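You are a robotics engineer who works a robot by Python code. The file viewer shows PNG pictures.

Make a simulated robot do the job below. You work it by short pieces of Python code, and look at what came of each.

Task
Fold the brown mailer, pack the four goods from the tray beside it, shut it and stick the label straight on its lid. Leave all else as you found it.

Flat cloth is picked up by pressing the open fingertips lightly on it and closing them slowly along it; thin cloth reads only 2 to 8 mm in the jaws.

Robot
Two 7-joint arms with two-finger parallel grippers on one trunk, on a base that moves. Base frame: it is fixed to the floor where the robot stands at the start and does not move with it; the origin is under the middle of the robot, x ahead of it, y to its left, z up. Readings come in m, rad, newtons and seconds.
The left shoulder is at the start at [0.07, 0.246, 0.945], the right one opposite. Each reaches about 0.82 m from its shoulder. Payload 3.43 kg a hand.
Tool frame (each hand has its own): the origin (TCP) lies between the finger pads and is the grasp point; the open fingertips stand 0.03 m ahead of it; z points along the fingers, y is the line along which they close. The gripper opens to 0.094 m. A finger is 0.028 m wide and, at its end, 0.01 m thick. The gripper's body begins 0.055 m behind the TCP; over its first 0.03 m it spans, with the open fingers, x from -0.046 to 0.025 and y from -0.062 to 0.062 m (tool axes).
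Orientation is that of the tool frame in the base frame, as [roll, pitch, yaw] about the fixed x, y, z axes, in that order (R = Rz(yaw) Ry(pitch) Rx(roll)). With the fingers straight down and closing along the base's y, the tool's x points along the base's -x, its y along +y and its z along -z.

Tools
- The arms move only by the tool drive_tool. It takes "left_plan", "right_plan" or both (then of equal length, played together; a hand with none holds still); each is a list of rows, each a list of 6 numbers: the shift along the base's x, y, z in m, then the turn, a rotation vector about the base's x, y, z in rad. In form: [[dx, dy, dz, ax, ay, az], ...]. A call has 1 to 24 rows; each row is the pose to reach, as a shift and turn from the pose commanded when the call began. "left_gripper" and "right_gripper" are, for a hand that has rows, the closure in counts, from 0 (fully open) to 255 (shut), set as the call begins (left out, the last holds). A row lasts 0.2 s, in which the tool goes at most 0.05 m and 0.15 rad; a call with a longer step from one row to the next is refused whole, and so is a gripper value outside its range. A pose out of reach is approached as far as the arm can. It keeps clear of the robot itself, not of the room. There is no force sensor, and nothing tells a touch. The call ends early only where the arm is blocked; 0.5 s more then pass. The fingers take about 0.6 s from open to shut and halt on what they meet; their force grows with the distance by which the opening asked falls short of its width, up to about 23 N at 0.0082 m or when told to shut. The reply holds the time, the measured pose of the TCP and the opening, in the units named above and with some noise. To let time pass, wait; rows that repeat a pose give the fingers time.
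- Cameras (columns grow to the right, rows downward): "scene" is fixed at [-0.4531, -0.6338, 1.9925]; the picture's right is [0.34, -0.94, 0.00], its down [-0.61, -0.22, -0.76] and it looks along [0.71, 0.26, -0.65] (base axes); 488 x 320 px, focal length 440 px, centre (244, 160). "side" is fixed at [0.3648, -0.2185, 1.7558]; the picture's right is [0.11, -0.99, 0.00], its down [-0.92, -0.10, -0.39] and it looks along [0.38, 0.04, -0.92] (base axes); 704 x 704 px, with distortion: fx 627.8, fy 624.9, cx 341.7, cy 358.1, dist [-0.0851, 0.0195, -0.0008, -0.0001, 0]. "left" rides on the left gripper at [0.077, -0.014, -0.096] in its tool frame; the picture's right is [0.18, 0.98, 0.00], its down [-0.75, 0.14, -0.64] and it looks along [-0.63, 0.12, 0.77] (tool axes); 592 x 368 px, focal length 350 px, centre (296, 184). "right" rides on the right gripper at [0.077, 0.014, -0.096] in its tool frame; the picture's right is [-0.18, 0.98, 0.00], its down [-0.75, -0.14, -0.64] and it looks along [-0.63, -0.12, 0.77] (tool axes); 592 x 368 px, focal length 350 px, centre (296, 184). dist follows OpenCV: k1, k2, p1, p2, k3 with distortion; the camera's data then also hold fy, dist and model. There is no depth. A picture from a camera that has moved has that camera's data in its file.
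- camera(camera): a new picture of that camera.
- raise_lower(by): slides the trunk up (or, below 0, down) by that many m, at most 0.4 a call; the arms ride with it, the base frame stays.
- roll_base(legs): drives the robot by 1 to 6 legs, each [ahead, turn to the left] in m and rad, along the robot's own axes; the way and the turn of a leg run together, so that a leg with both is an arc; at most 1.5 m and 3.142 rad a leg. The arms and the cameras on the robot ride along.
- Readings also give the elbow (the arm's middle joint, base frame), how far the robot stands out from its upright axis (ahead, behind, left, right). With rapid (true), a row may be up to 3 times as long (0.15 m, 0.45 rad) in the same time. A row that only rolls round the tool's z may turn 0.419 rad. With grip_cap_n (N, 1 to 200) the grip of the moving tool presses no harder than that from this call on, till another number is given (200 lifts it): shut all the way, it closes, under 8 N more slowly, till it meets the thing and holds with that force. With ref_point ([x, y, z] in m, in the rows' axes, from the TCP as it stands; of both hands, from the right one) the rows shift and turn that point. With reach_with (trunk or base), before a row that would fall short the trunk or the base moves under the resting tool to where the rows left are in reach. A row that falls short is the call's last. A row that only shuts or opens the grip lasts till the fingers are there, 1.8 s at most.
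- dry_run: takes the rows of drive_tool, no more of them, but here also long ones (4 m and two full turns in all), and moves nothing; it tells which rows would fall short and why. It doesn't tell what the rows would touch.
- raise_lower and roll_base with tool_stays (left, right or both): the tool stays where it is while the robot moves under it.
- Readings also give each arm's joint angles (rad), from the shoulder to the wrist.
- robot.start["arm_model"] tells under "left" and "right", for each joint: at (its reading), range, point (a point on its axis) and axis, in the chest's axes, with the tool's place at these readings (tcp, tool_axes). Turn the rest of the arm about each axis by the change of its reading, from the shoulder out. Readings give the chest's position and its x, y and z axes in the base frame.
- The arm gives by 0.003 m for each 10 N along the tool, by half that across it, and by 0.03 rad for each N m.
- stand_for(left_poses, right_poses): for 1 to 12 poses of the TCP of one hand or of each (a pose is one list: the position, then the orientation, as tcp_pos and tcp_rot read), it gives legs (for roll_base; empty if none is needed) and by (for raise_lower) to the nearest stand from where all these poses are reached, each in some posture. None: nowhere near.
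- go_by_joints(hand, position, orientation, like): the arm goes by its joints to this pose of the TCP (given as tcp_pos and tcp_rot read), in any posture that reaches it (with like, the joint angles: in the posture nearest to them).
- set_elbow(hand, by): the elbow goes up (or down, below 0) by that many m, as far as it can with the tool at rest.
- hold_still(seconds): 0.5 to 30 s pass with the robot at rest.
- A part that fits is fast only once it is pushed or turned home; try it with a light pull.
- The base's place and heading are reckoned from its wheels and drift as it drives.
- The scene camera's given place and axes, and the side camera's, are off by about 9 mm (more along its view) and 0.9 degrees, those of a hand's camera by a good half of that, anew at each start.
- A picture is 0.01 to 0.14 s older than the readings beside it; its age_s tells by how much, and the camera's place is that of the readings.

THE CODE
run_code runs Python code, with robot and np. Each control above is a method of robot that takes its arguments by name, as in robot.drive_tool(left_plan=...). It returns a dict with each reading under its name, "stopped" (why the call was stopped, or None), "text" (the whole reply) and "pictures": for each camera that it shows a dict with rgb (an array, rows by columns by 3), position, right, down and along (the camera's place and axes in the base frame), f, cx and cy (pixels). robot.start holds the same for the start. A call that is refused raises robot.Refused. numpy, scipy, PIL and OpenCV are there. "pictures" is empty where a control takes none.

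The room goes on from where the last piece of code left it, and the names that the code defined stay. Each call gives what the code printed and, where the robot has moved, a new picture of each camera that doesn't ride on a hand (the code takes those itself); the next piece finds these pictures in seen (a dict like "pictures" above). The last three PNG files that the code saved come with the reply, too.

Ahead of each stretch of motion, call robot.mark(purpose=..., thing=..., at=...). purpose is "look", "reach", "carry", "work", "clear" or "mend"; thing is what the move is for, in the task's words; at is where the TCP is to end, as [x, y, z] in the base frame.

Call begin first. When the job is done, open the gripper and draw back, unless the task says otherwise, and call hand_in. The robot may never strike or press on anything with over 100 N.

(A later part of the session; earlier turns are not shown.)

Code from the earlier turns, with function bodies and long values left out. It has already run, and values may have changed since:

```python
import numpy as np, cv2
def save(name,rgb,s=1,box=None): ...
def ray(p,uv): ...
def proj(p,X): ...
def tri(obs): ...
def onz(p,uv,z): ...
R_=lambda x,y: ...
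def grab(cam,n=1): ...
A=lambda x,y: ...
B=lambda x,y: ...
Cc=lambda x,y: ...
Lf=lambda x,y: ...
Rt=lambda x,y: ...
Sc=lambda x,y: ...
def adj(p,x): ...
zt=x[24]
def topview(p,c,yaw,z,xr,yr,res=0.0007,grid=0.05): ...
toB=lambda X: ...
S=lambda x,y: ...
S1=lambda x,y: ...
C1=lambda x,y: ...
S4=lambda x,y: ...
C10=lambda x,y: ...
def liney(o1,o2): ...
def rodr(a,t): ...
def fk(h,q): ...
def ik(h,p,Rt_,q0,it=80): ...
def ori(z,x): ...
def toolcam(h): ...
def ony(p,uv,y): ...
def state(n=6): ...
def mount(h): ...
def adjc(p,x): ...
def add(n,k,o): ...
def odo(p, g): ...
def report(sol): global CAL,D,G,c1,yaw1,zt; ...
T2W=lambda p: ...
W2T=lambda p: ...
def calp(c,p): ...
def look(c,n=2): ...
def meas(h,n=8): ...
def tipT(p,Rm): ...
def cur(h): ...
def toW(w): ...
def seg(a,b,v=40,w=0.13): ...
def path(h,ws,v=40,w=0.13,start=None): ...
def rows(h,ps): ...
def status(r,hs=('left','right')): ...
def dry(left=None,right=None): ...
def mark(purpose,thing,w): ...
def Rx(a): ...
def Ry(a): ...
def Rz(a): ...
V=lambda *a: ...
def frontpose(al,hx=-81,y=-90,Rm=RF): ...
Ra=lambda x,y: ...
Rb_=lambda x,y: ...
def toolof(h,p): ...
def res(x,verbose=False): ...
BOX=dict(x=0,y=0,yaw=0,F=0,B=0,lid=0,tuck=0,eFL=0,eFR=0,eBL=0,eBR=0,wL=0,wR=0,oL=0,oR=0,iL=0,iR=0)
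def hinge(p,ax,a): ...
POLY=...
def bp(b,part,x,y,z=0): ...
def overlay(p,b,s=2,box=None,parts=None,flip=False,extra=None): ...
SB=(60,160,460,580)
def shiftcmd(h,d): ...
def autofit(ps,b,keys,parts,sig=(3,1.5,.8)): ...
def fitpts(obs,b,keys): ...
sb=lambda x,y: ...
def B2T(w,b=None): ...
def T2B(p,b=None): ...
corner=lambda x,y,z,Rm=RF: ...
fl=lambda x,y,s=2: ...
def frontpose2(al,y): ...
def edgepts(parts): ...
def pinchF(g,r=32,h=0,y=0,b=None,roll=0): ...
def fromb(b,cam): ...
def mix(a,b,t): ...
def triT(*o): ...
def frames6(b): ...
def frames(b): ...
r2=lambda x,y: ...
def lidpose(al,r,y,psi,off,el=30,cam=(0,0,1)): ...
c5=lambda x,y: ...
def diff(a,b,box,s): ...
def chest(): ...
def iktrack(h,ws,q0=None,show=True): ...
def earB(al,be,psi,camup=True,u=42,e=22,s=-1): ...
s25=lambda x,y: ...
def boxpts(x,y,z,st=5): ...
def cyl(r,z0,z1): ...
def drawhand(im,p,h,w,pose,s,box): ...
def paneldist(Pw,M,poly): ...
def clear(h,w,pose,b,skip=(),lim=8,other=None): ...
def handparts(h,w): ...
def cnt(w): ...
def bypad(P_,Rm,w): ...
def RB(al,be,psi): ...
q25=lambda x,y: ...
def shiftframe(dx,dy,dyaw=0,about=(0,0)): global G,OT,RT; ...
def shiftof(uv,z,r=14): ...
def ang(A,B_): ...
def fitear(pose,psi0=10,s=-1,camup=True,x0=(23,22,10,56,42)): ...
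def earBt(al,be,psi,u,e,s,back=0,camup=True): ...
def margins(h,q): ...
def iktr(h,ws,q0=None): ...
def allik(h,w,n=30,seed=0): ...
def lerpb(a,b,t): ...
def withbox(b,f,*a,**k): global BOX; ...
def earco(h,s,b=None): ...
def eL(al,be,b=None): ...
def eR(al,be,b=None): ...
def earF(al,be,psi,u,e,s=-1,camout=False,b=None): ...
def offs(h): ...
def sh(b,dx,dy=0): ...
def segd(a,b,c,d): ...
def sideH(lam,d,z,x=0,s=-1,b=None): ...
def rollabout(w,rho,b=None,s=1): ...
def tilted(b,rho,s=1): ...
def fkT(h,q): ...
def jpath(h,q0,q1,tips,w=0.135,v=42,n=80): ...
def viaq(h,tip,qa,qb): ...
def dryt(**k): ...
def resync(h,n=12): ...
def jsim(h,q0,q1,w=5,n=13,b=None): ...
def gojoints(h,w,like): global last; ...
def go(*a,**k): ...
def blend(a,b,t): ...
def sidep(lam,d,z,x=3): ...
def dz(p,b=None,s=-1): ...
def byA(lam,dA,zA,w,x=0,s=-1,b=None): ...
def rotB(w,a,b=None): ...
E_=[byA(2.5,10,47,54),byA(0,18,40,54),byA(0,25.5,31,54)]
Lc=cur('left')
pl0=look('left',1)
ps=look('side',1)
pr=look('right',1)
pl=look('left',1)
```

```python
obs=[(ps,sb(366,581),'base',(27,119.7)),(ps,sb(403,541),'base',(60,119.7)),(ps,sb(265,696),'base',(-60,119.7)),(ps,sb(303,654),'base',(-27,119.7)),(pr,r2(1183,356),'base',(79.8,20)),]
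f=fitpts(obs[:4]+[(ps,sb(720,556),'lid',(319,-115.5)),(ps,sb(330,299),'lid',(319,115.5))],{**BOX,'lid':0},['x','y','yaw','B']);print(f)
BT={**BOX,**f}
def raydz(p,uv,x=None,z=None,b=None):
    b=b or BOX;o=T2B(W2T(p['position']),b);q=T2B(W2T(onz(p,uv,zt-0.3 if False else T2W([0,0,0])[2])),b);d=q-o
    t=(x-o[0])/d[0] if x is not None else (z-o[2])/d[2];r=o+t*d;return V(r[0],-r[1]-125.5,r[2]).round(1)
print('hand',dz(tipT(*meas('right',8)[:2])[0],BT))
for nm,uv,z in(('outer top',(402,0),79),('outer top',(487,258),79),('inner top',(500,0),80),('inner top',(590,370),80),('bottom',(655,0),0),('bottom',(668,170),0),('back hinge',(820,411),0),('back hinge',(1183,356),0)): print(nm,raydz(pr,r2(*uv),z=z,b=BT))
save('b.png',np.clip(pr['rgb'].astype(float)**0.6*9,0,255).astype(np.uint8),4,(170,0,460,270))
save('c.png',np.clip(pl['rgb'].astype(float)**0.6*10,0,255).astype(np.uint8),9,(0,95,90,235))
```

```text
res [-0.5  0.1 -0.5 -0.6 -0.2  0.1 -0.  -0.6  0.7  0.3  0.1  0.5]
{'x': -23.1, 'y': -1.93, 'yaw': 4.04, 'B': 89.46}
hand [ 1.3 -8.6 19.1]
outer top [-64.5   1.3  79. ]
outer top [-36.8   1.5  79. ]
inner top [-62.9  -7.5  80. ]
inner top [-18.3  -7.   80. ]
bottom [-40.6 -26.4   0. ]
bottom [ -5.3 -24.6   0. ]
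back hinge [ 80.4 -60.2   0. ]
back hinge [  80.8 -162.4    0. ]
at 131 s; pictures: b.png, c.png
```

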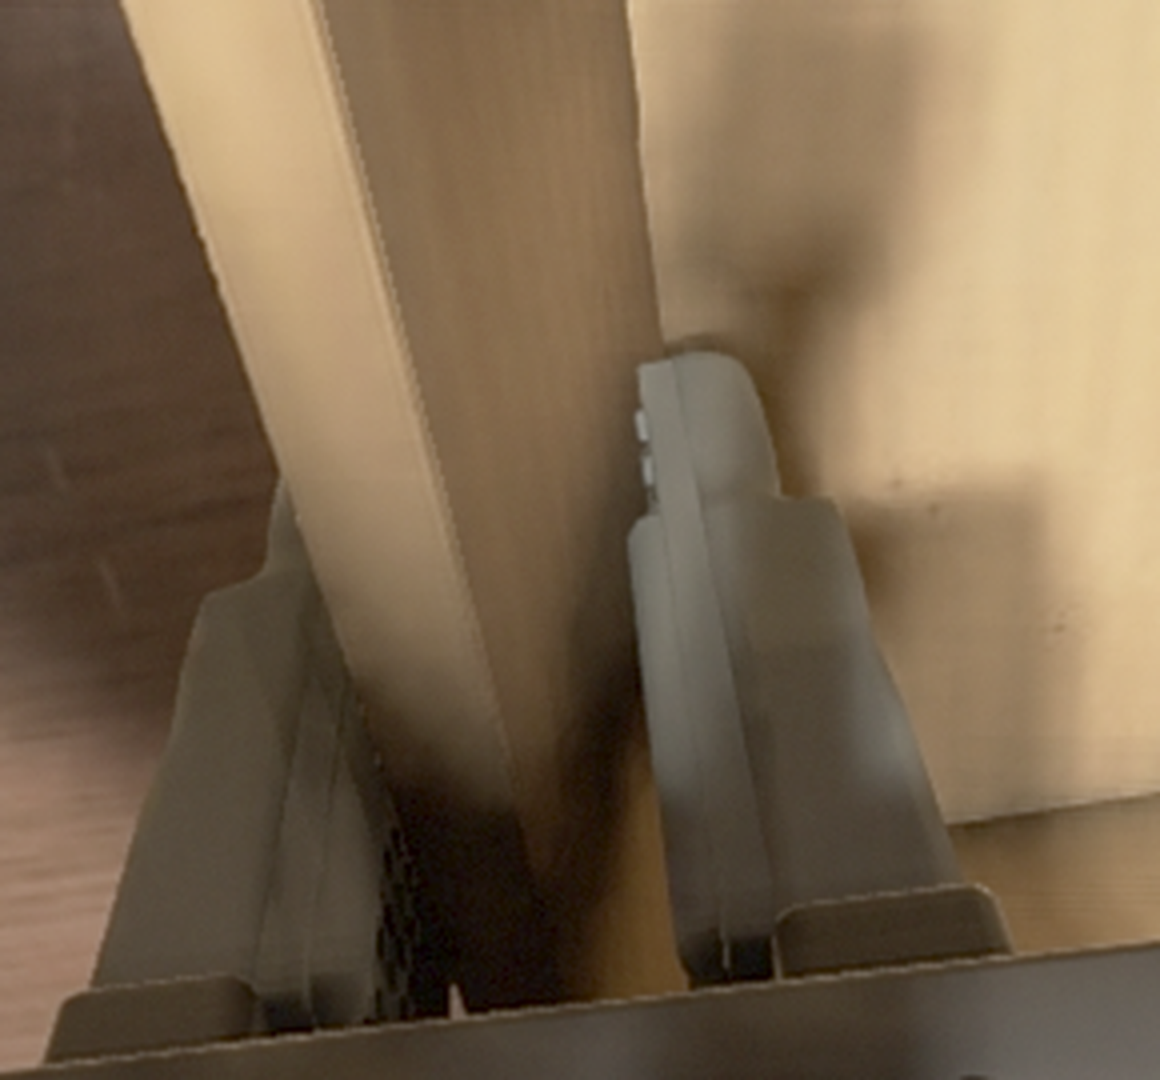

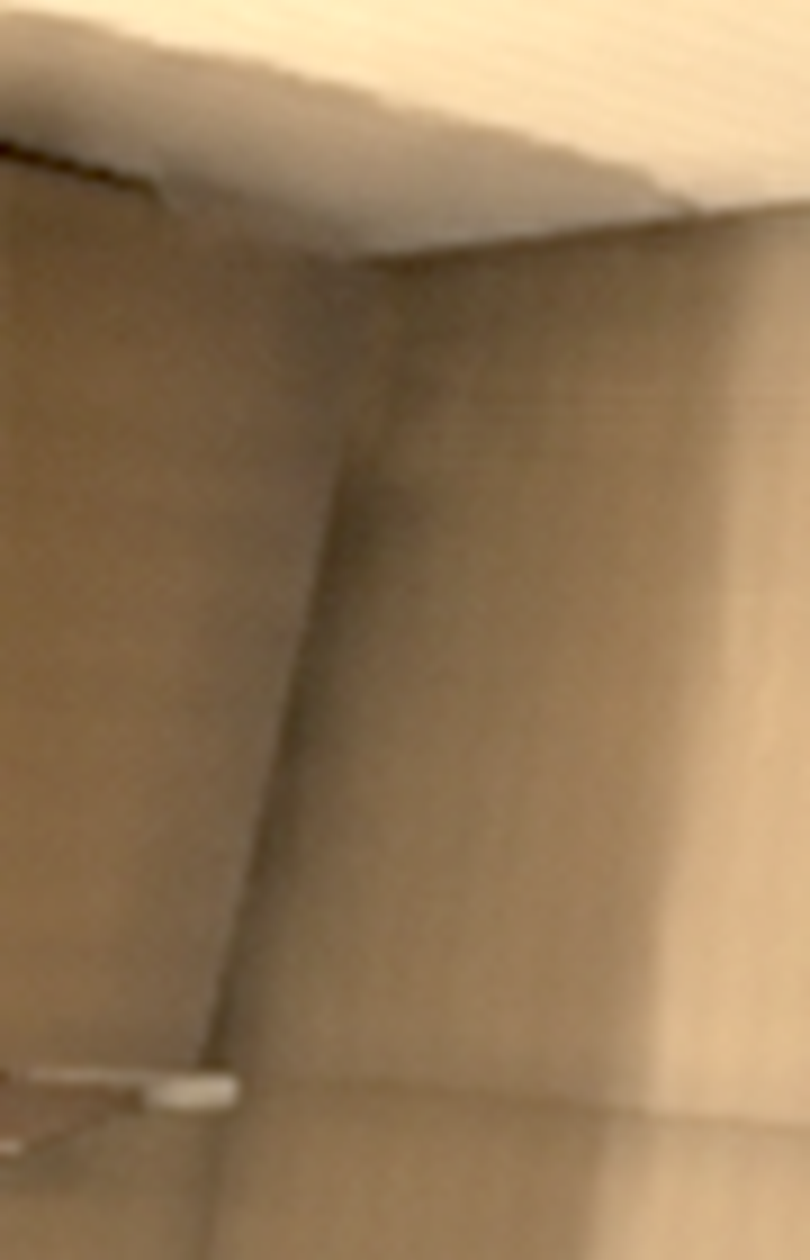

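```python
BOX.update(x=-23.1,y=-1.9,yaw=4.0,B=89.5,lid=0)
Lc=cur('left')
go(left=[Lc],right=[sideH(2.5,-5,18,x=1),sideH(4,-4.5,21,x=1),sideH(4,-4,21.5,x=1)],rg=255)
ps=look('side',1); pr=look('right',1); pl=look('left',1)
save('a.png',overlay(ps,BOX,3,SB))
save('b.png',np.clip(pr['rgb'].astype(float)**0.6*9,0,255).astype(np.uint8),4,(170,0,460,270))
save('c.png',np.clip(pl['rgb'].astype(float)**0.6*10,0,255).astype(np.uint8),9,(0,95,90,235))
```

```text
left tip [ 15.9 149.5  37.3] off [-1.7  0.3  0. ] rot off [-0.5  0.2 -0.1] w 0.0071 q [2.702, 1.159, 0.4, 2.26, -1.566, -0.674, 0.677] elbow [-359.  439.  283.]
right tip [ -12.2 -123.1   19.9] off [ 1.5 -0.  -1.6] rot off [ 0.2 -0.3  0.1] w 0.0163 q [2.601, -0.087, 0.428, 1.679, 0.183, -1.059, 0.689] elbow [-265. -278.  413.]
t 131.7
at 132 s; pictures: scene, side, a.png, b.png, c.png
```

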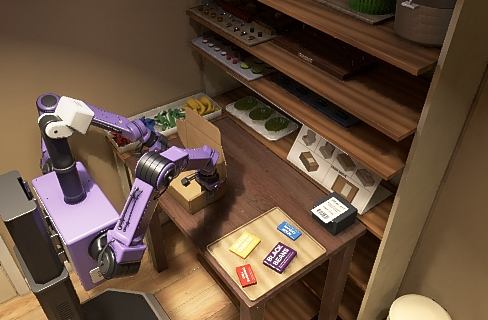

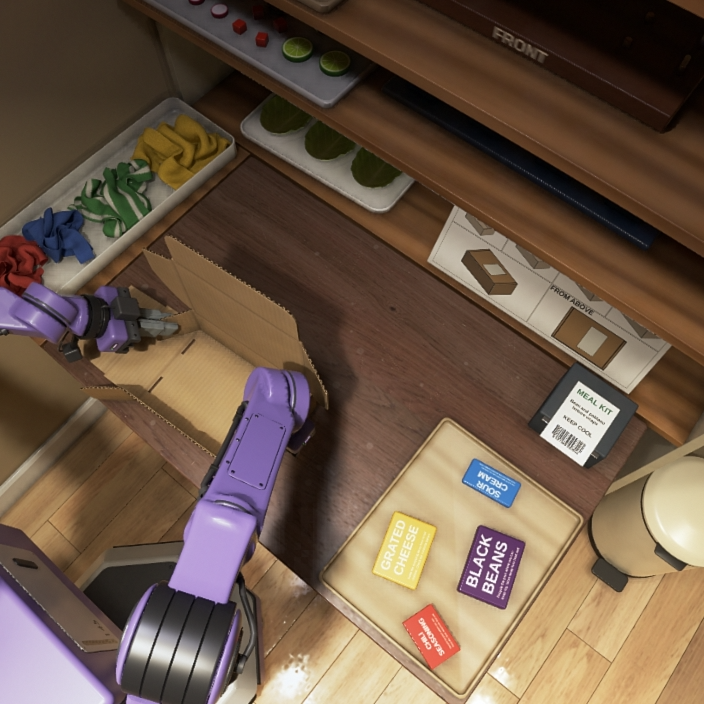

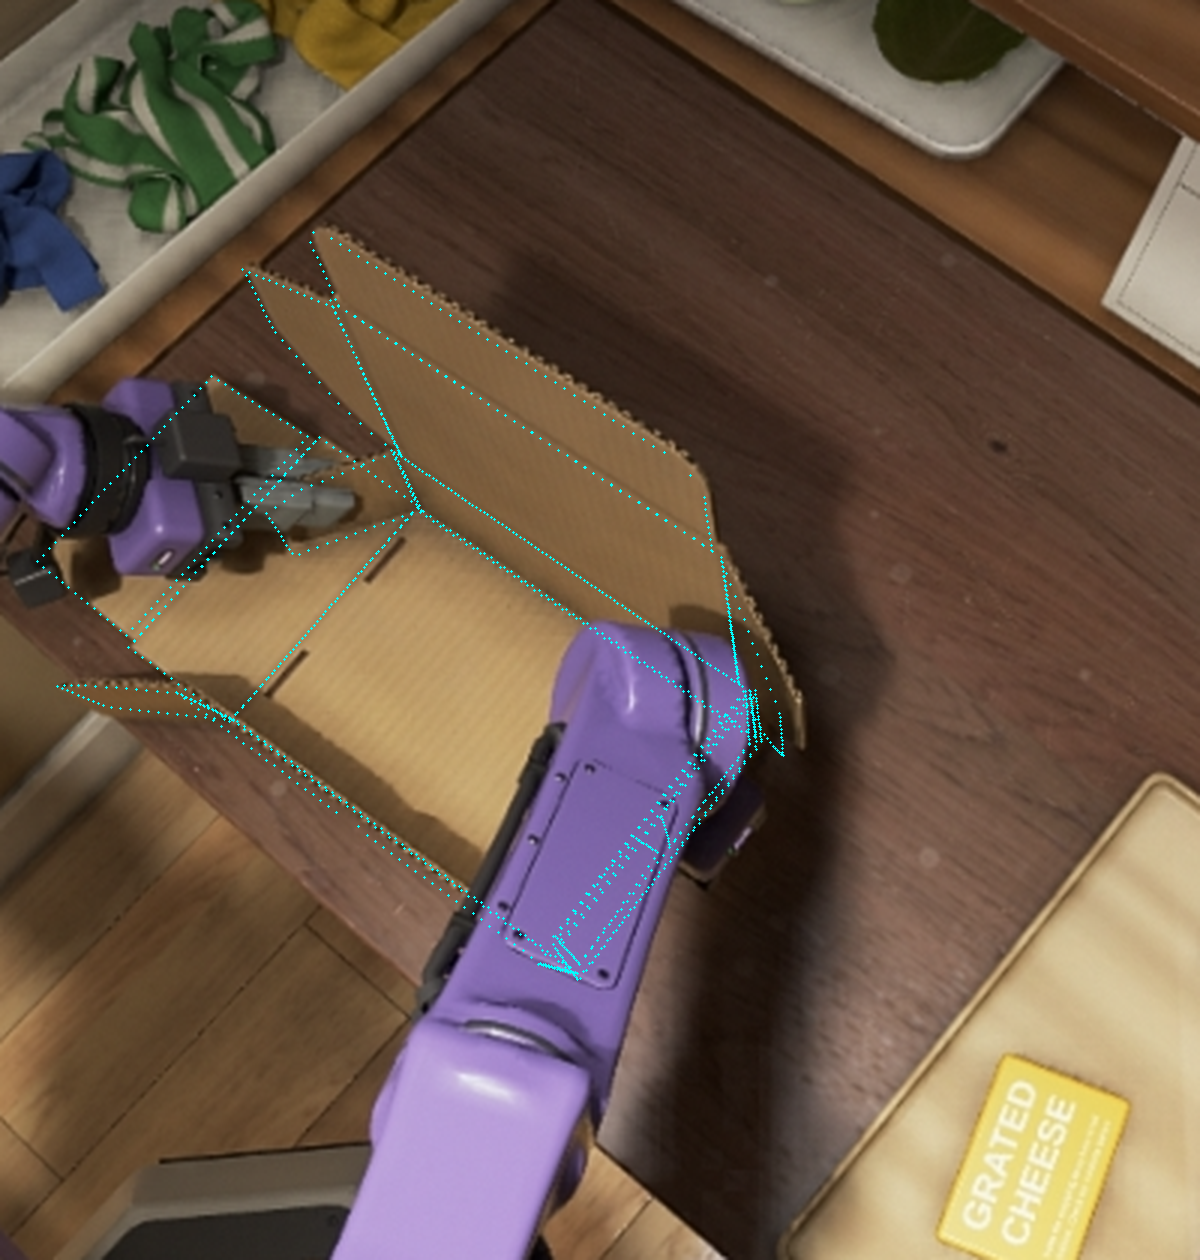

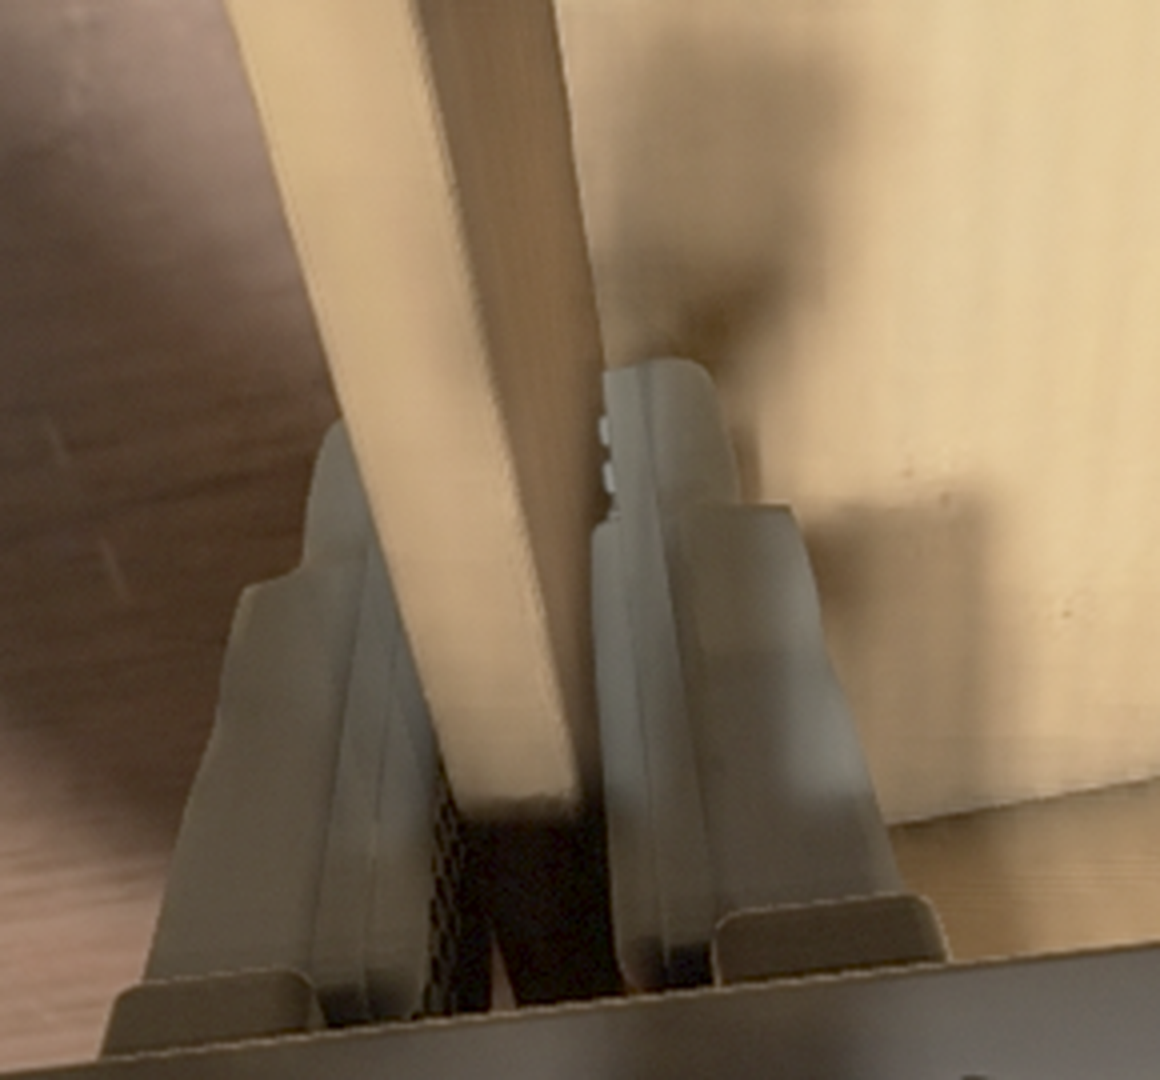

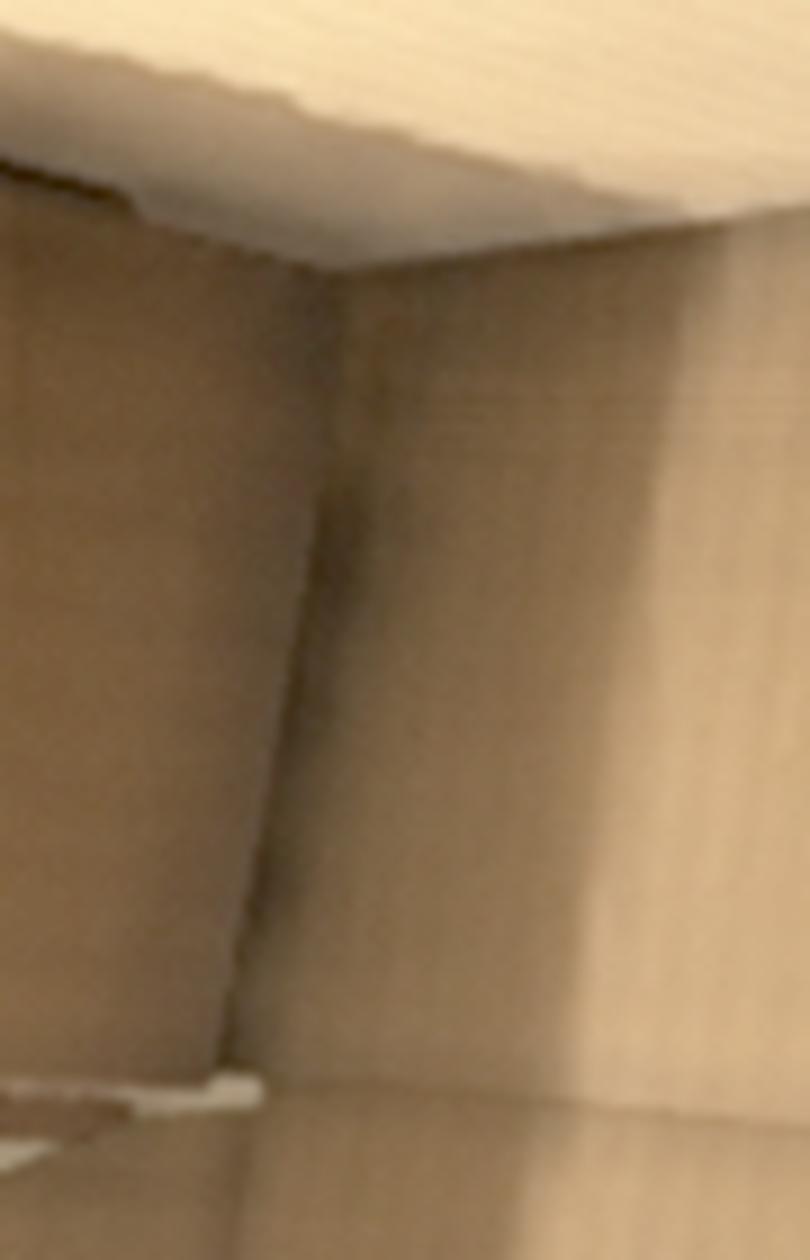

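```python
q4=lambda x,y:(170+x/4,y/4)
obs=[(ps,sb(367,581),'base',(27,119.7)),(ps,sb(404,540),'base',(60,119.7)),(ps,sb(267,695),'base',(-60,119.7)),(ps,sb(305,653),'base',(-27,119.7)),(ps,sb(722,548),'lid',(319,-115.5)),(ps,sb(331,297),'lid',(319,115.5))]
f=fitpts(obs,BOX,['x','y','yaw','B']);print(f);BT={**BOX,**f}
print('hand',dz(tipT(*meas('right',8)[:2])[0],BT))
for nm,uv,z in(('outer top',(228,0),79),('outer top',(458,820),79),('inner top',(418,0),80),('inner top',(580,800),80),('bottom',(555,0),1),('bottom',(606,370),1),('back hinge',(893,826),0)): print(nm,raydz(pr,q4(*uv),z=z,b=BT))
print(raydz(pl,(330/9,95+270/9),x=79.8,b=BT),raydz(pl,(218/9,95+1080/9),x=79,b=BT),raydz(pl,(262/9,95+1090/9),x=81,b=BT))
```

```text
res [-0.5 -0.3 -0.7 -0.8 -0.1  0.3 -0.1 -0.5  1.2  0.6 -0.1  0.3]
{'x': -20.92, 'y': -1.91, 'yaw': 4.66, 'B': 89.42}
hand [-0.2 -5.5 20. ]
outer top [-64.8   2.1  79. ]
outer top [-11.6   2.9  79. ]
inner top [-63.2  -6.4  80. ]
inner top [-12.3  -5.8  80. ]
bottom [-43.5 -17.    1. ]
bottom [ -4.1 -16.2   1. ]
back hinge [ 80.2 -48.5   0. ]
[79.8  4.5  0. ] [79.   0.5 79. ] [81.  -3.4 79.6]
at 132 s; pictures: none, as the robot has not moved
```

```python
BOX.update(f)
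Lc=cur('left')
go(left=[Lc],right=[sideH(0,-4.5,16),sideH(-4,-3.5,7),sideH(-5,-3,3)],rg=cnt(31))
go(left=[Lc],right=[sideH(-5,-2.5,3)]*3,rg=255)
pr0=look('right',1)
go(left=[Lc],right=[sideH(-3,-2.5,3),sideH(-1,-3,3.3),sideH(0.5,-3,3.5)],rg=255)
ps=look('side',1); pr=look('right',1); pl=look('left',1)
save('a.png',overlay(ps,BOX,3,SB))
save('b.png',np.clip(pr['rgb'].astype(float)**0.6*9,0,255).astype(np.uint8),4,(170,0,460,270))
save('c.png',np.clip(pl['rgb'].astype(float)**0.6*10,0,255).astype(np.uint8),9,(0,95,90,235))
```

```text
left tip [ 15.5 149.5  37.4] off [-2.   0.3  0. ] rot off [-0.5  0.1 -0.1] w 0.007 q [2.702, 1.161, 0.398, 2.26, -1.573, -0.672, 0.681] elbow [-359.  439.  283.]
right tip [ -10.5 -123.7    3.8] off [0.5 0.3 0.8] rot off [ 0.2  0.  -0.1] w 0.0315 q [2.564, -0.209, 0.419, 1.618, 0.133, -1.121, 0.794] elbow [-260. -242.  402.]
t 133.6
left tip [ 15.6 152.6  38.4] off [-2.   3.4  1.1] rot off [-0.5  0.2  0.5] w 0.0071 q [2.704, 1.162, 0.396, 2.262, -1.583, -0.675, 0.698] elbow [-359.  439.  283.]
right tip [ -11.4 -124.7    4.1] off [-0.5 -0.2  1.1] rot off [ 1.6  0.1 -0.1] w 0.0151 q [2.564, -0.188, 0.419, 1.63, 0.131, -1.103, 0.777] elbow [-259. -249.  404.]
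t 134.9
left tip [ 15.3 150.   38. ] off [-2.2  0.8  0.7] rot off [-0.5  0.1  0.1] w 0.007 q [2.702, 1.161, 0.398, 2.262, -1.576, -0.675, 0.689] elbow [-359.  439.  283.]
right tip [ -10.5 -123.4    4.1] off [0.5 0.6 0.6] rot off [-0.5 -0.1 -0.1] w 0.013 q [2.56, -0.14, 0.426, 1.651, 0.133, -1.065, 0.738] elbow [-259. -261.  406.]
t 135.9
at 136 s; pictures: scene, side, a.png, b.png, c.png
```

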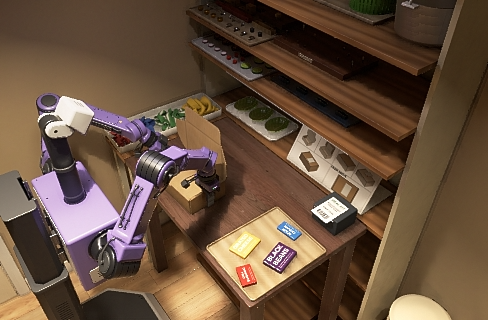

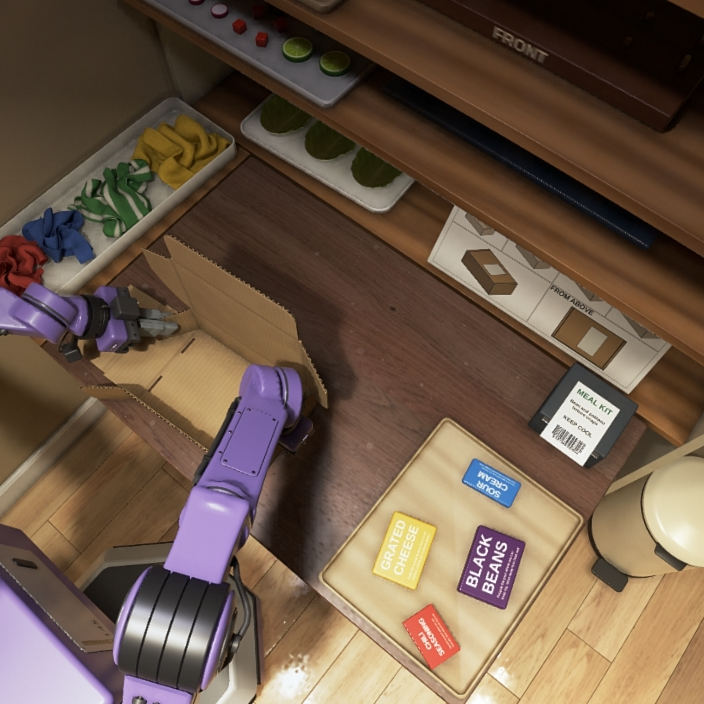

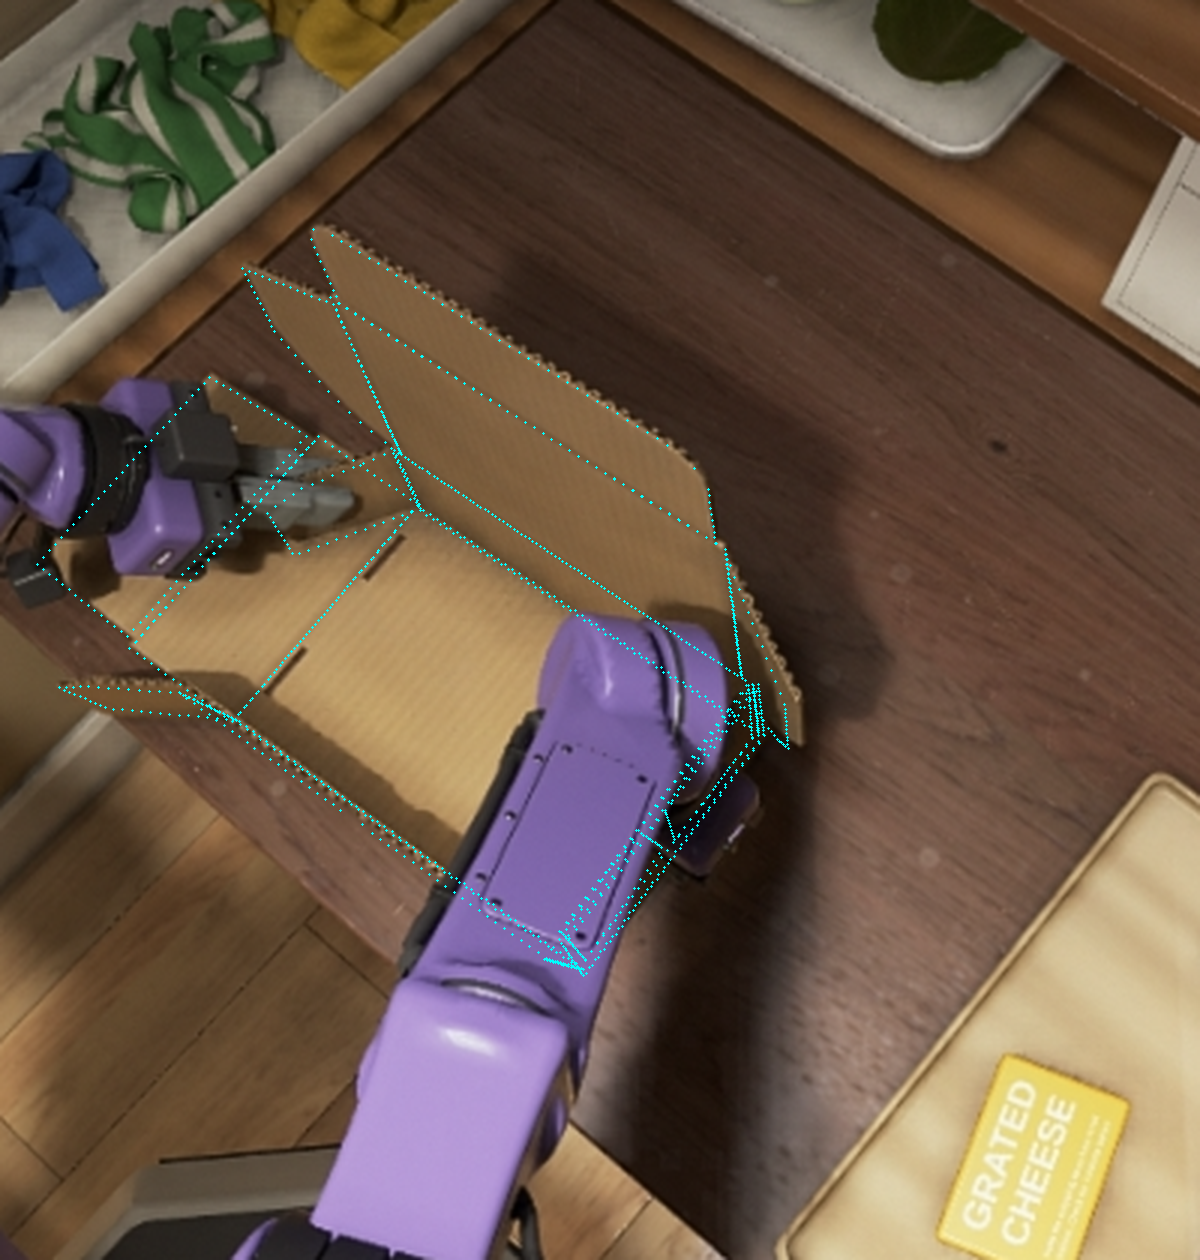

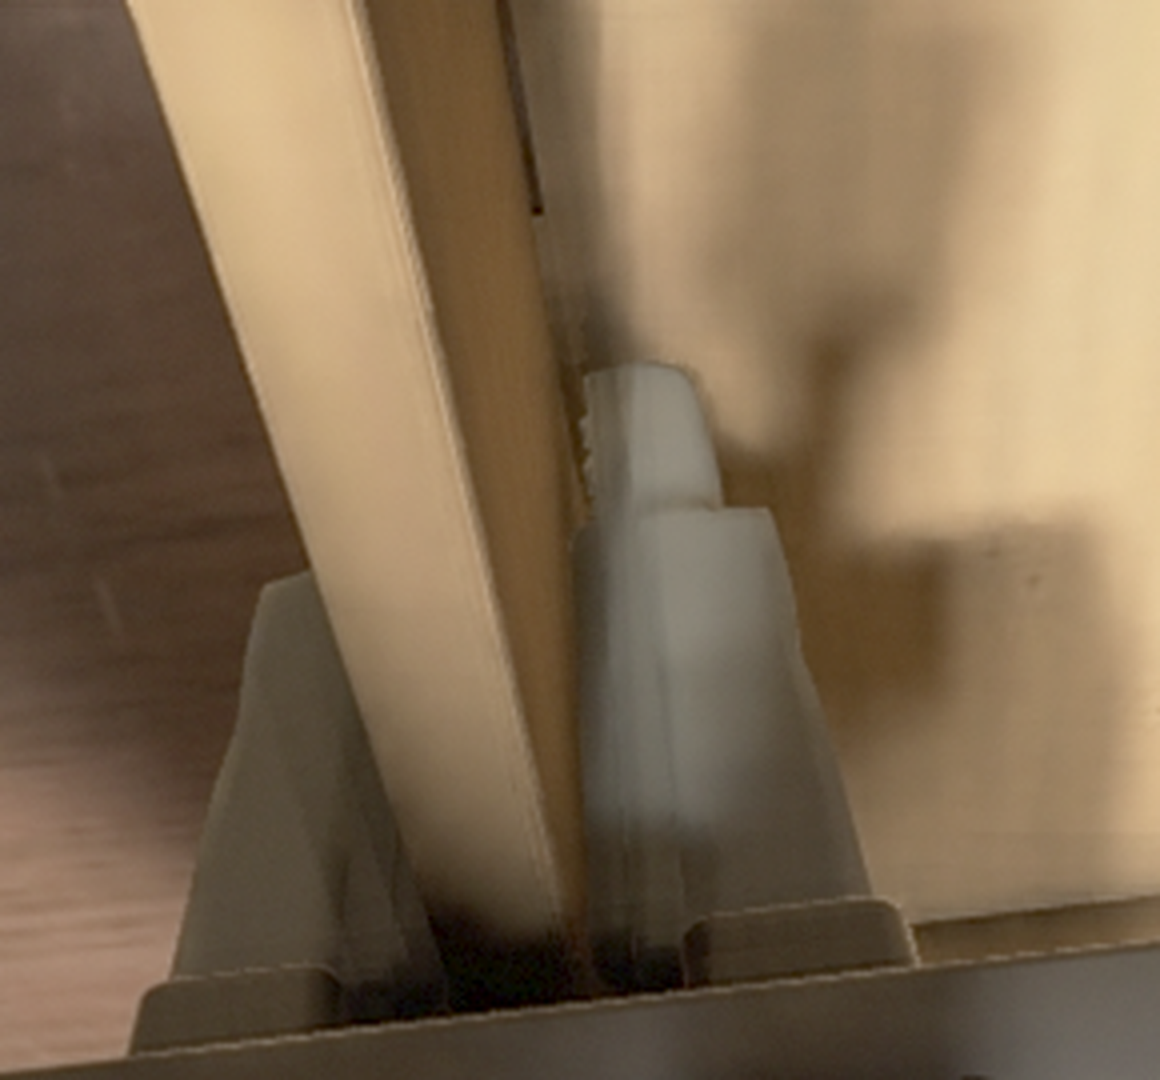

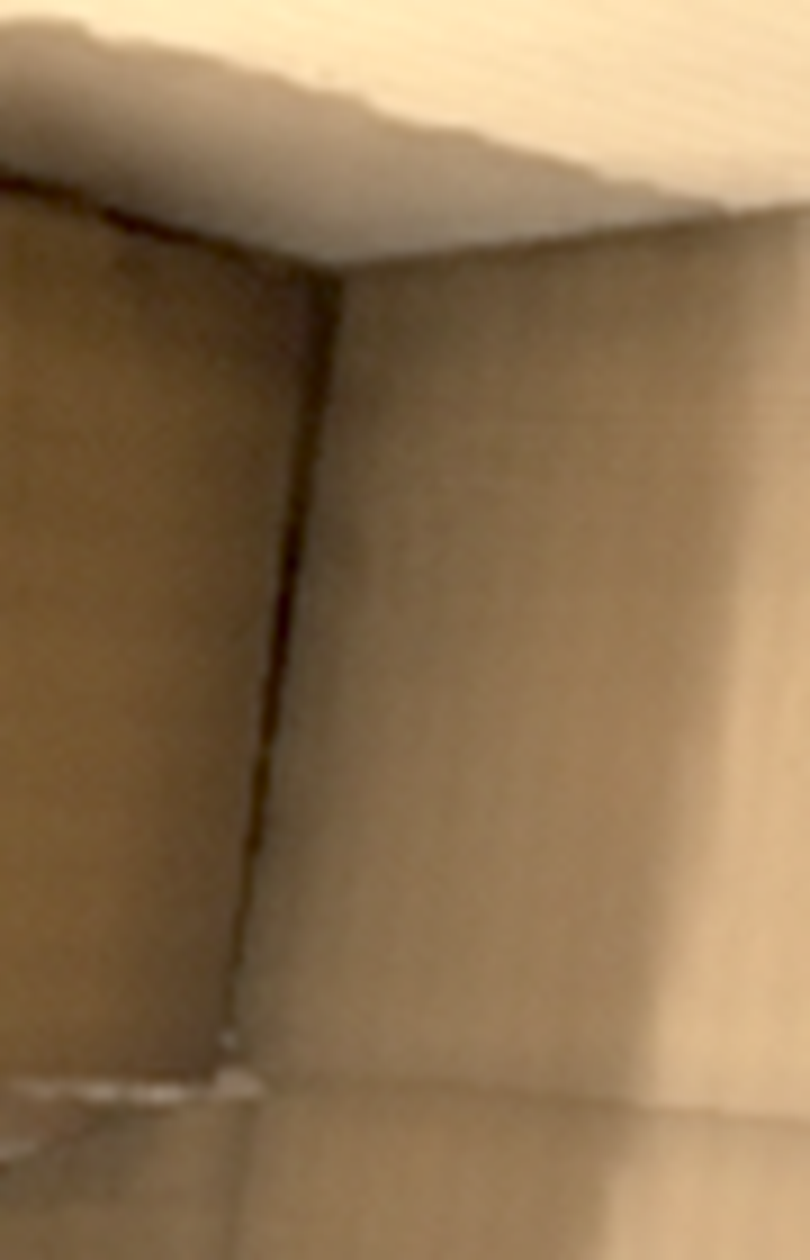

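```python
BOX.update(x=-21,y=-0.8,yaw=4.6,B=88,F=85,eFL=-31,oR=90,iR=180,eFR=90,eBR=90,eBL=66,wR=25)
resync('left',16);print(cur('left')[0])
GR=(T2B(cur('right')[0]),Rz(-BOX['yaw'])@cur('right')[1]);print(GR)
B1={**BOX,'x':-15,'y':-122,'yaw':0}
Lc=cur('left');out=(Lc[0]-62*Lc[1][:,2],Lc[1])
for camout in(True,False):
    pre=earF(85,-28,90,108,48,s=1,camout=camout,b=B1)
    P=path('left',[(out[0],out[1],25),pre],w=0.14)
    sw=[earF(85,be,90,35,48,s=1,camout=camout,b=B1) for be in list(np.linspace(-28,143,22))]
    back=[earF(85,be,90,35,48,s=1,camout=camout,b=B1) for be in(120,100,75)]+[earF(85,75,90,95,48,s=1,camout=camout,b=B1)]
    fl_=path('left',[sideH(70,188,70,s=1,b=B1),sideH(70,120,52,s=1,b=B1),sideH(82,39,73,s=1,b=B1),sideH(0,-3,3,s=1,b=B1)],start=back[-1])
    E,Q,EL,WR=iktr('left',P+sw+back+fl_);print(camout,len(P),E.max().round(3))
    for i in list(range(0,len(E),4))+[len(P)+len(sw)-1]: print(i,E[i].round(3),Q[i].round(2),EL[i].round(0),WR[i].round(0))
```

```text
[ 16.7402 149.2526  37.484 ]
(array([   0.119 , -123.6128,    3.5   ]), array([[-1.    , -0.001 , -0.    ],
       [-0.001 ,  1.    ,  0.0087],
       [ 0.    ,  0.0087, -1.    ]]))
True 10 0.0
0 0.0 [ 2.8   1.23  0.36  2.3  -1.51 -0.76  0.65] [-378.  447.  273.] [-131.  227.  210.]
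4 0.0 [ 2.91  1.16  0.49  2.35 -1.08 -1.08  0.55] [-384.  437.  302.] [-154.  194.  274.]
8 0.0 [ 2.78  0.68  0.79  2.21 -0.51 -1.33  0.43] [-335.  344.  398.] [-148.   76.  318.]
12 0.0 [ 2.55  0.58  0.83  2.18 -0.66 -1.28  0.17] [-279.  318.  382.] [-128.   47.  252.]
16 0.0 [ 2.39  0.62  0.95  2.08 -0.7  -1.41 -0.35] [-256.  327.  353.] [-102.   45.  254.]
20 0.0 [ 2.25  0.6   1.08  1.98 -0.73 -1.52 -0.87] [-232.  320.  330.] [-80.  29. 256.]
24 0.0 [ 2.12  0.55  1.21  1.9  -0.75 -1.61 -1.35] [-210.  305.  310.] [-71.   4. 257.]
28 0.0 [ 2.01  0.5   1.32  1.87 -0.78 -1.7  -1.81] [-193.  291.  291.] [-77. -22. 257.]
32 0.0 [ 2.01  0.49  1.33  1.87 -0.78 -1.7  -1.83] [-192.  290.  290.] [-77. -24. 256.]
36 0.0 [ 2.27  0.56  1.18  1.83 -0.49 -1.73 -1.14] [-232.  310.  339.] [-60.  23. 316.]
40 0.0 [ 2.25  0.58  1.04  1.63 -0.16 -1.84 -0.93] [-229.  315.  331.] [  8.  78. 302.]
44 0.0 [ 2.21  0.63  0.91  1.48  0.13 -1.93 -0.69] [-228.  329.  315.] [ 55. 153. 272.]
48 0.0 [ 2.17  0.72  0.79  1.41  0.36 -1.95 -0.44] [-237.  354.  296.] [ 71. 237. 230.]
52 0.0 [ 2.18  0.87  0.68  1.42  0.49 -1.86 -0.2 ] [-261.  387.  278.] [ 55. 316. 189.]
56 0.0 [ 2.26  1.06  0.55  1.52  0.51 -1.64  0.03] [-303.  422.  263.] [ 12. 377. 156.]
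60 0.0 [ 2.28  1.07  0.51  1.72  0.45 -1.26  0.03] [-308.  425.  261.] [-15. 330. 127.]
64 0.0 [ 2.18  0.96  0.64  1.81  0.57 -1.06 -0.1 ] [-278.  405.  265.] [-15. 252. 123.]
68 0.0 [ 2.46  0.65  0.46  1.86  0.31 -0.89  0.17] [-267.  343.  350.] [-15. 188. 191.]
72 0.0 [ 2.58  0.19  0.39  1.81  0.22 -0.9   0.48] [-263.  221.  410.] [-15.  88. 227.]
31 0.0 [ 1.95  0.47  1.41  1.89 -0.79 -1.76 -2.14] [-184.  284.  277.] [-90. -38. 255.]
False 22 0.03
0 0.0 [ 2.8   1.23  0.36  2.3  -1.51 -0.76  0.65] [-378.  447.  273.] [-131.  227.  210.]
4 0.0 [ 2.95  1.33  0.39  2.44 -1.46 -1.08  1.11] [-398.  456.  254.] [-172.  207.  247.]
8 0.0 [ 2.93  0.95  0.52  2.46 -1.33 -1.11  1.94] [-376.  405.  352.] [-187.  141.  265.]
12 0.0 [ 2.93  0.65  0.63  2.38 -0.97 -1.15  2.47] [-366.  338.  413.] [-182.   87.  287.]
16 0.0 [ 2.95  0.46  0.66  2.25 -0.58 -1.19  2.84] [-364.  290.  440.] [-166.   54.  307.]
20 0.02 [ 2.96  0.28  0.57  2.11 -0.13 -1.18  2.99] [-363.  241.  456.] [-129.   44.  316.]
24 0.0 [ 2.88  0.19  0.51  2.18 -0.23 -0.91  2.79] [-338.  217.  453.] [-128.   48.  252.]
28 0.0 [ 2.73  0.3   0.59  2.08 -0.39 -1.04  2.38] [-303.  249.  430.] [-102.   45.  254.]
32 0.0 [ 2.57  0.37  0.73  1.98 -0.5  -1.17  1.96] [-270.  264.  404.] [-80.  29. 256.]
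36 0.0 [ 2.43  0.38  0.88  1.9  -0.58 -1.29  1.53] [-243.  265.  379.] [-71.   4. 257.]
40 0.0 [ 2.31  0.38  1.02  1.87 -0.64 -1.39  1.1 ] [-222.  263.  358.] [-77. -22. 257.]
44 0.0 [ 2.3   0.38  1.03  1.87 -0.64 -1.4   1.09] [-221.  263.  357.] [-77. -24. 256.]
48 0.0 [ 2.55  0.57  0.87  1.94 -0.47 -1.35  1.59] [-279.  315.  383.] [-75.  58. 312.]
52 0.0 [ 2.38  1.12  0.88  1.98 -0.46 -1.24  1.07] [-325.  429.  275.] [-55. 229. 263.]
56 0.0 [ 2.09  1.32  0.94  1.71  0.06 -1.4   0.45] [-347.  452.  215.] [-24. 370. 172.]
60 0.0 [ 1.92  1.19  0.98  1.75  0.25 -1.2   0.16] [-311.  437.  211.] [-15. 308. 120.]
64 0.0 [ 2.    1.06  0.95  1.83  0.15 -0.99  0.21] [-284.  419.  233.] [-15. 240. 143.]
68 0.0 [ 2.3   0.78  0.74  1.85 -0.18 -0.93  0.61] [-261.  368.  312.] [-15. 166. 204.]
72 0.0 [ 2.44  0.34  0.64  1.78 -0.26 -1.03  0.94] [-240.  259.  379.] [-15.  59. 228.]
43 0.0 [ 2.24  0.39  1.12  1.89 -0.68 -1.46  0.79] [-211.  263.  344.] [-90. -38. 255.]
at 136 s; pictures: none, as the robot has not moved
```

```python
B0=dict(BOX);Lc=cur('left');Rc=cur('right')
out=(Lc[0]-64*Lc[1][:,2]+V(0,-3,0),Lc[1])
mark('clear','mailer: left back ear',out)
go(left=[Lc]+path('left',[(out[0],out[1],25)]),right=[Rc],lg=cnt(34),quiet=True)
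pre=(earF(85,-31,90,108,48,s=1,b=B1)[0],earF(85,-19,90,108,48,s=1,b=B1)[1])
P=path('left',[pre],w=0.145)
n=len(P);P=[(w[0]+V(0,0,30*np.sin(np.pi*min(1,(i+1)/n)**0.6)),w[1]) for i,w in enumerate(P)]
Rr=[];bs=[]
for i in range(n):
    t=min(1,(i+1)/9);t=t*t*(3-2*t);b=lerpb(B0,B1,t);bs.append(b);w=B2T(GR,b);Rr.append((w[0]+V(0,0,1.5*np.sin(np.pi*t)),w[1]))
print(n,[c_ for w,b,r_ in zip(P,bs,Rr) for c_ in clear('left',34,w,b,lim=10,other=('right',13,r_))])
print(dryt(left=P,right=Rr))
ps=look('side',1);save('a.png',overlay(ps,BOX,3,SB))
```

```text
18 []
left hand would fall short: row 18 (row 18: joint 1, 7 at its end (1 is at the shoulder); short by 0.009 m and 0.14 rad; another posture of the arm reaches the last pose; with reach_with the robot looks for a place from which the rows are in reach)
at 138 s; pictures: scene, side, a.png
```

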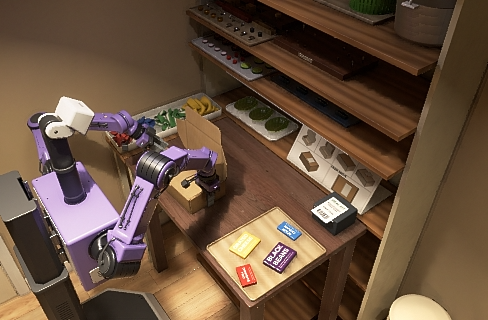

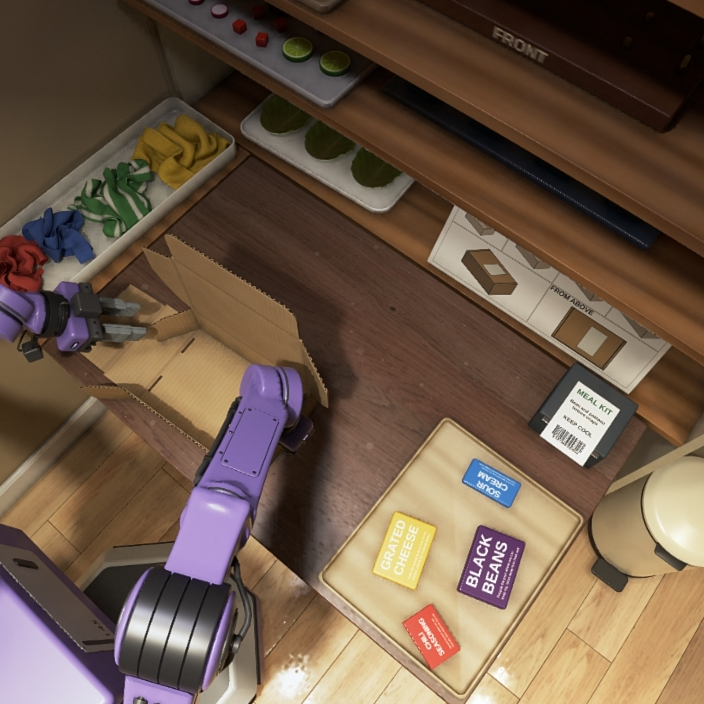

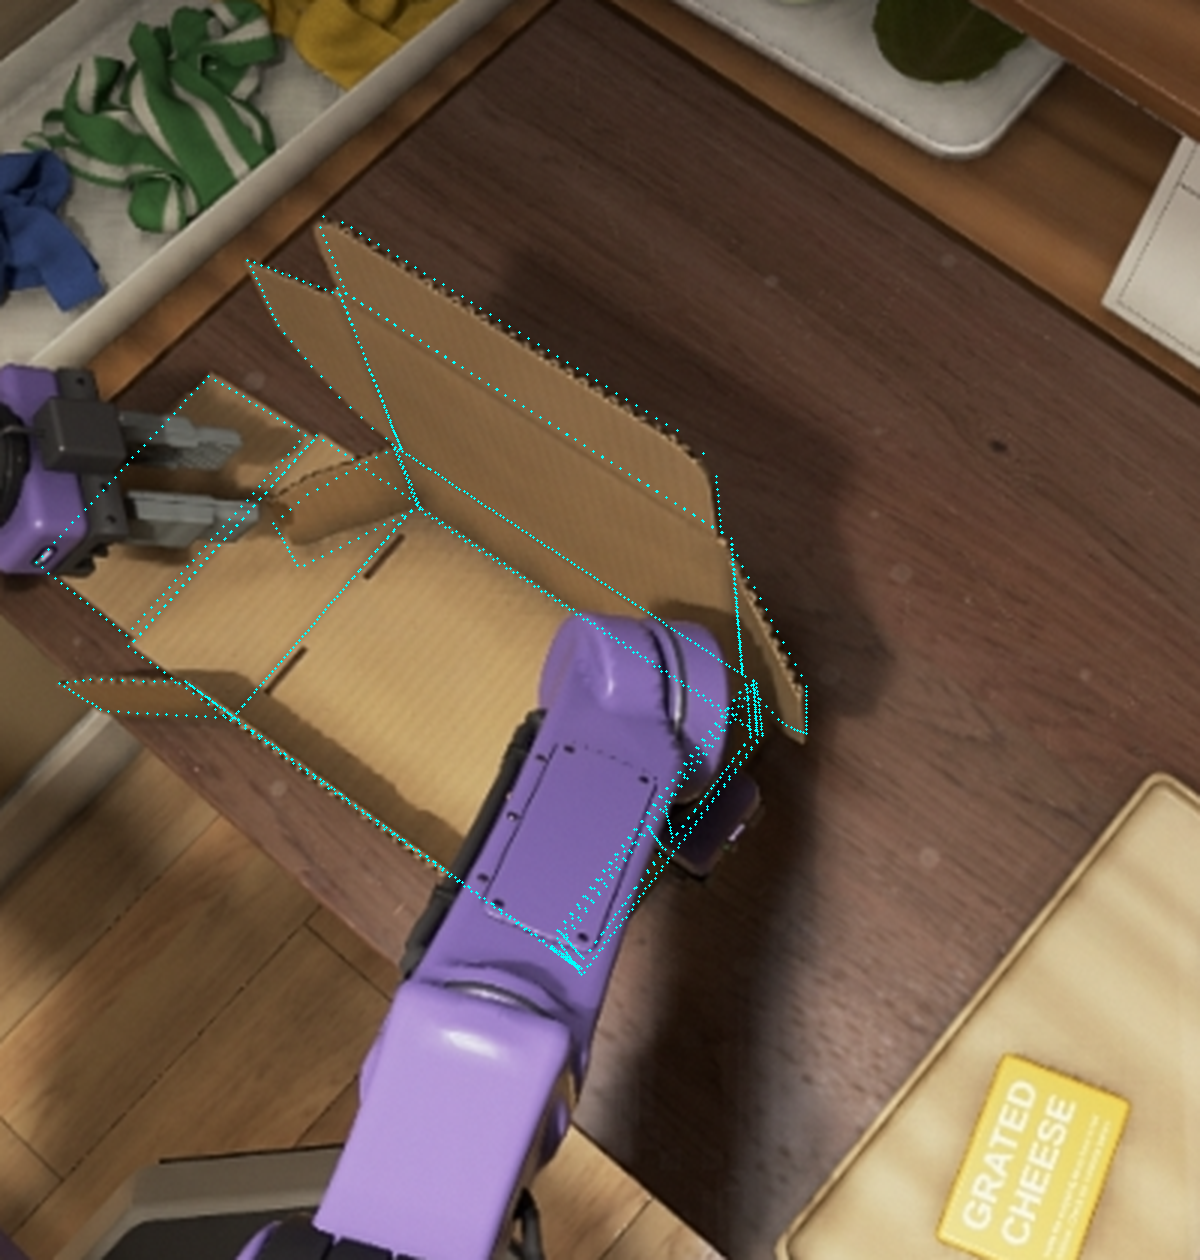

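```python
f=fitpts([(ps,sb(268,503),'eBL',(141.6,200.3)),(ps,sb(293,544),'eBL',(88.5,200.3)),(ps,sb(722,545),'lid',(319,-115.5)),(ps,sb(331,297),'lid',(319,115.5)),(ps,sb(60,686),'eFL',(-142,200.3)),(ps,sb(102,711),'eFL',(-89,200.3)),(ps,sb(185,680),'F',(-160,122.5))],BOX,['eBL','B','eFL','F']);print(f);BOX.update(f)
B0=dict(BOX);B1={**BOX,'x':-15,'y':-130,'yaw':0}
RY=ori((0,0,-1),(0,1,0))   # fingers down, camera to the left, jaws along x
def pusher(x1,d1,z,w=70,b=None): return B2T((V(x1+w/2,125.5+d1+14,z),RY),b)
Lc=cur('left')
pre=pusher(-128,40,104,b=B1)
P=path('left',[(V(-70,120,118),blend(Lc,pre,.55)[1]),pre],w=0.14);n=len(P)
Rr=[];bs=[]
for i in range(n):
    t=min(1,(i+1)/n);t=t*t*(3-2*t);b=lerpb(B0,B1,t);bs.append(b);w=B2T(GR,b);Rr.append((w[0]+V(0,0,1.5*np.sin(np.pi*t)),w[1]))
print(n,[c_ for w,b,r_ in zip(P,bs,Rr) for c_ in clear('left',70,w,b,lim=10,other=('right',13,r_))])
print(clear('left',70,pusher(-128,40,40,b=B1),B1,lim=12))
R0=B2T(GR,B1);roll=[rollabout(R0,r,B1) for r in np.linspace(0,65,10)[1:]]
E,Q,EL,WR=iktr('right',Rr+roll);print(E.max())
for i in range(n-1,len(E),2): print(Q[i].round(2),EL[i].round(0),WR[i].round(0))
print(dryt(left=P,right=Rr+roll) if 0 else dryt(right=Rr[::2]+[Rr[-1]]+roll))
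f_=frames(tilted(B1,65));print('wing low',min(bp(tilted(B1,65),'wL',*p)[2] for p in POLY['wL']))
```

```text
res [-1.4  0.5 -1.3  0.3  1.   0.8 -0.2 -0.5 -0.3 -0.3 -0.5  0.1  0.2  0.4]
{'eBL': 54.55, 'B': 89.21, 'eFL': -31.83, 'F': 85.12}
9 []
['f-/eFL 1']
0.041057307523185954
[ 2.65  0.09  0.22  1.84  0.03 -0.99  0.58] [-273. -335.  422.] [ -15. -256.  223.]
[ 2.75 -0.12  0.26  1.74  0.1  -1.27  0.77] [-300. -274.  436.] [ -15. -191.  279.]
[ 2.79 -0.31  0.29  1.57  0.19 -1.6   0.95] [-315. -219.  428.] [ -15. -115.  317.]
[ 2.7  -0.38  0.42  1.32  0.19 -2.05  1.27] [-298. -196.  409.] [-15. -32. 334.]
[ 2.46 -0.38  0.7   1.03  0.36 -2.84  1.96] [-254. -189.  371.] [-20.  47. 331.]
right hand would fall short: row 14, 15 (row 14: the arm would meet the robot's body; short by 0.022 m and 0.087 rad; no clear posture reaches the last pose from here; it does with the base 0.2 m ahead and 0.0 to the left and the trunk moved by 0.3; it does with the tool turned by [0.209, -0.349, 0.332] rad about the base axes; with reach_with the robot looks for a place from which the rows are in reach)
wing low 8.160581890566874
at 138 s; pictures: scene, side
```

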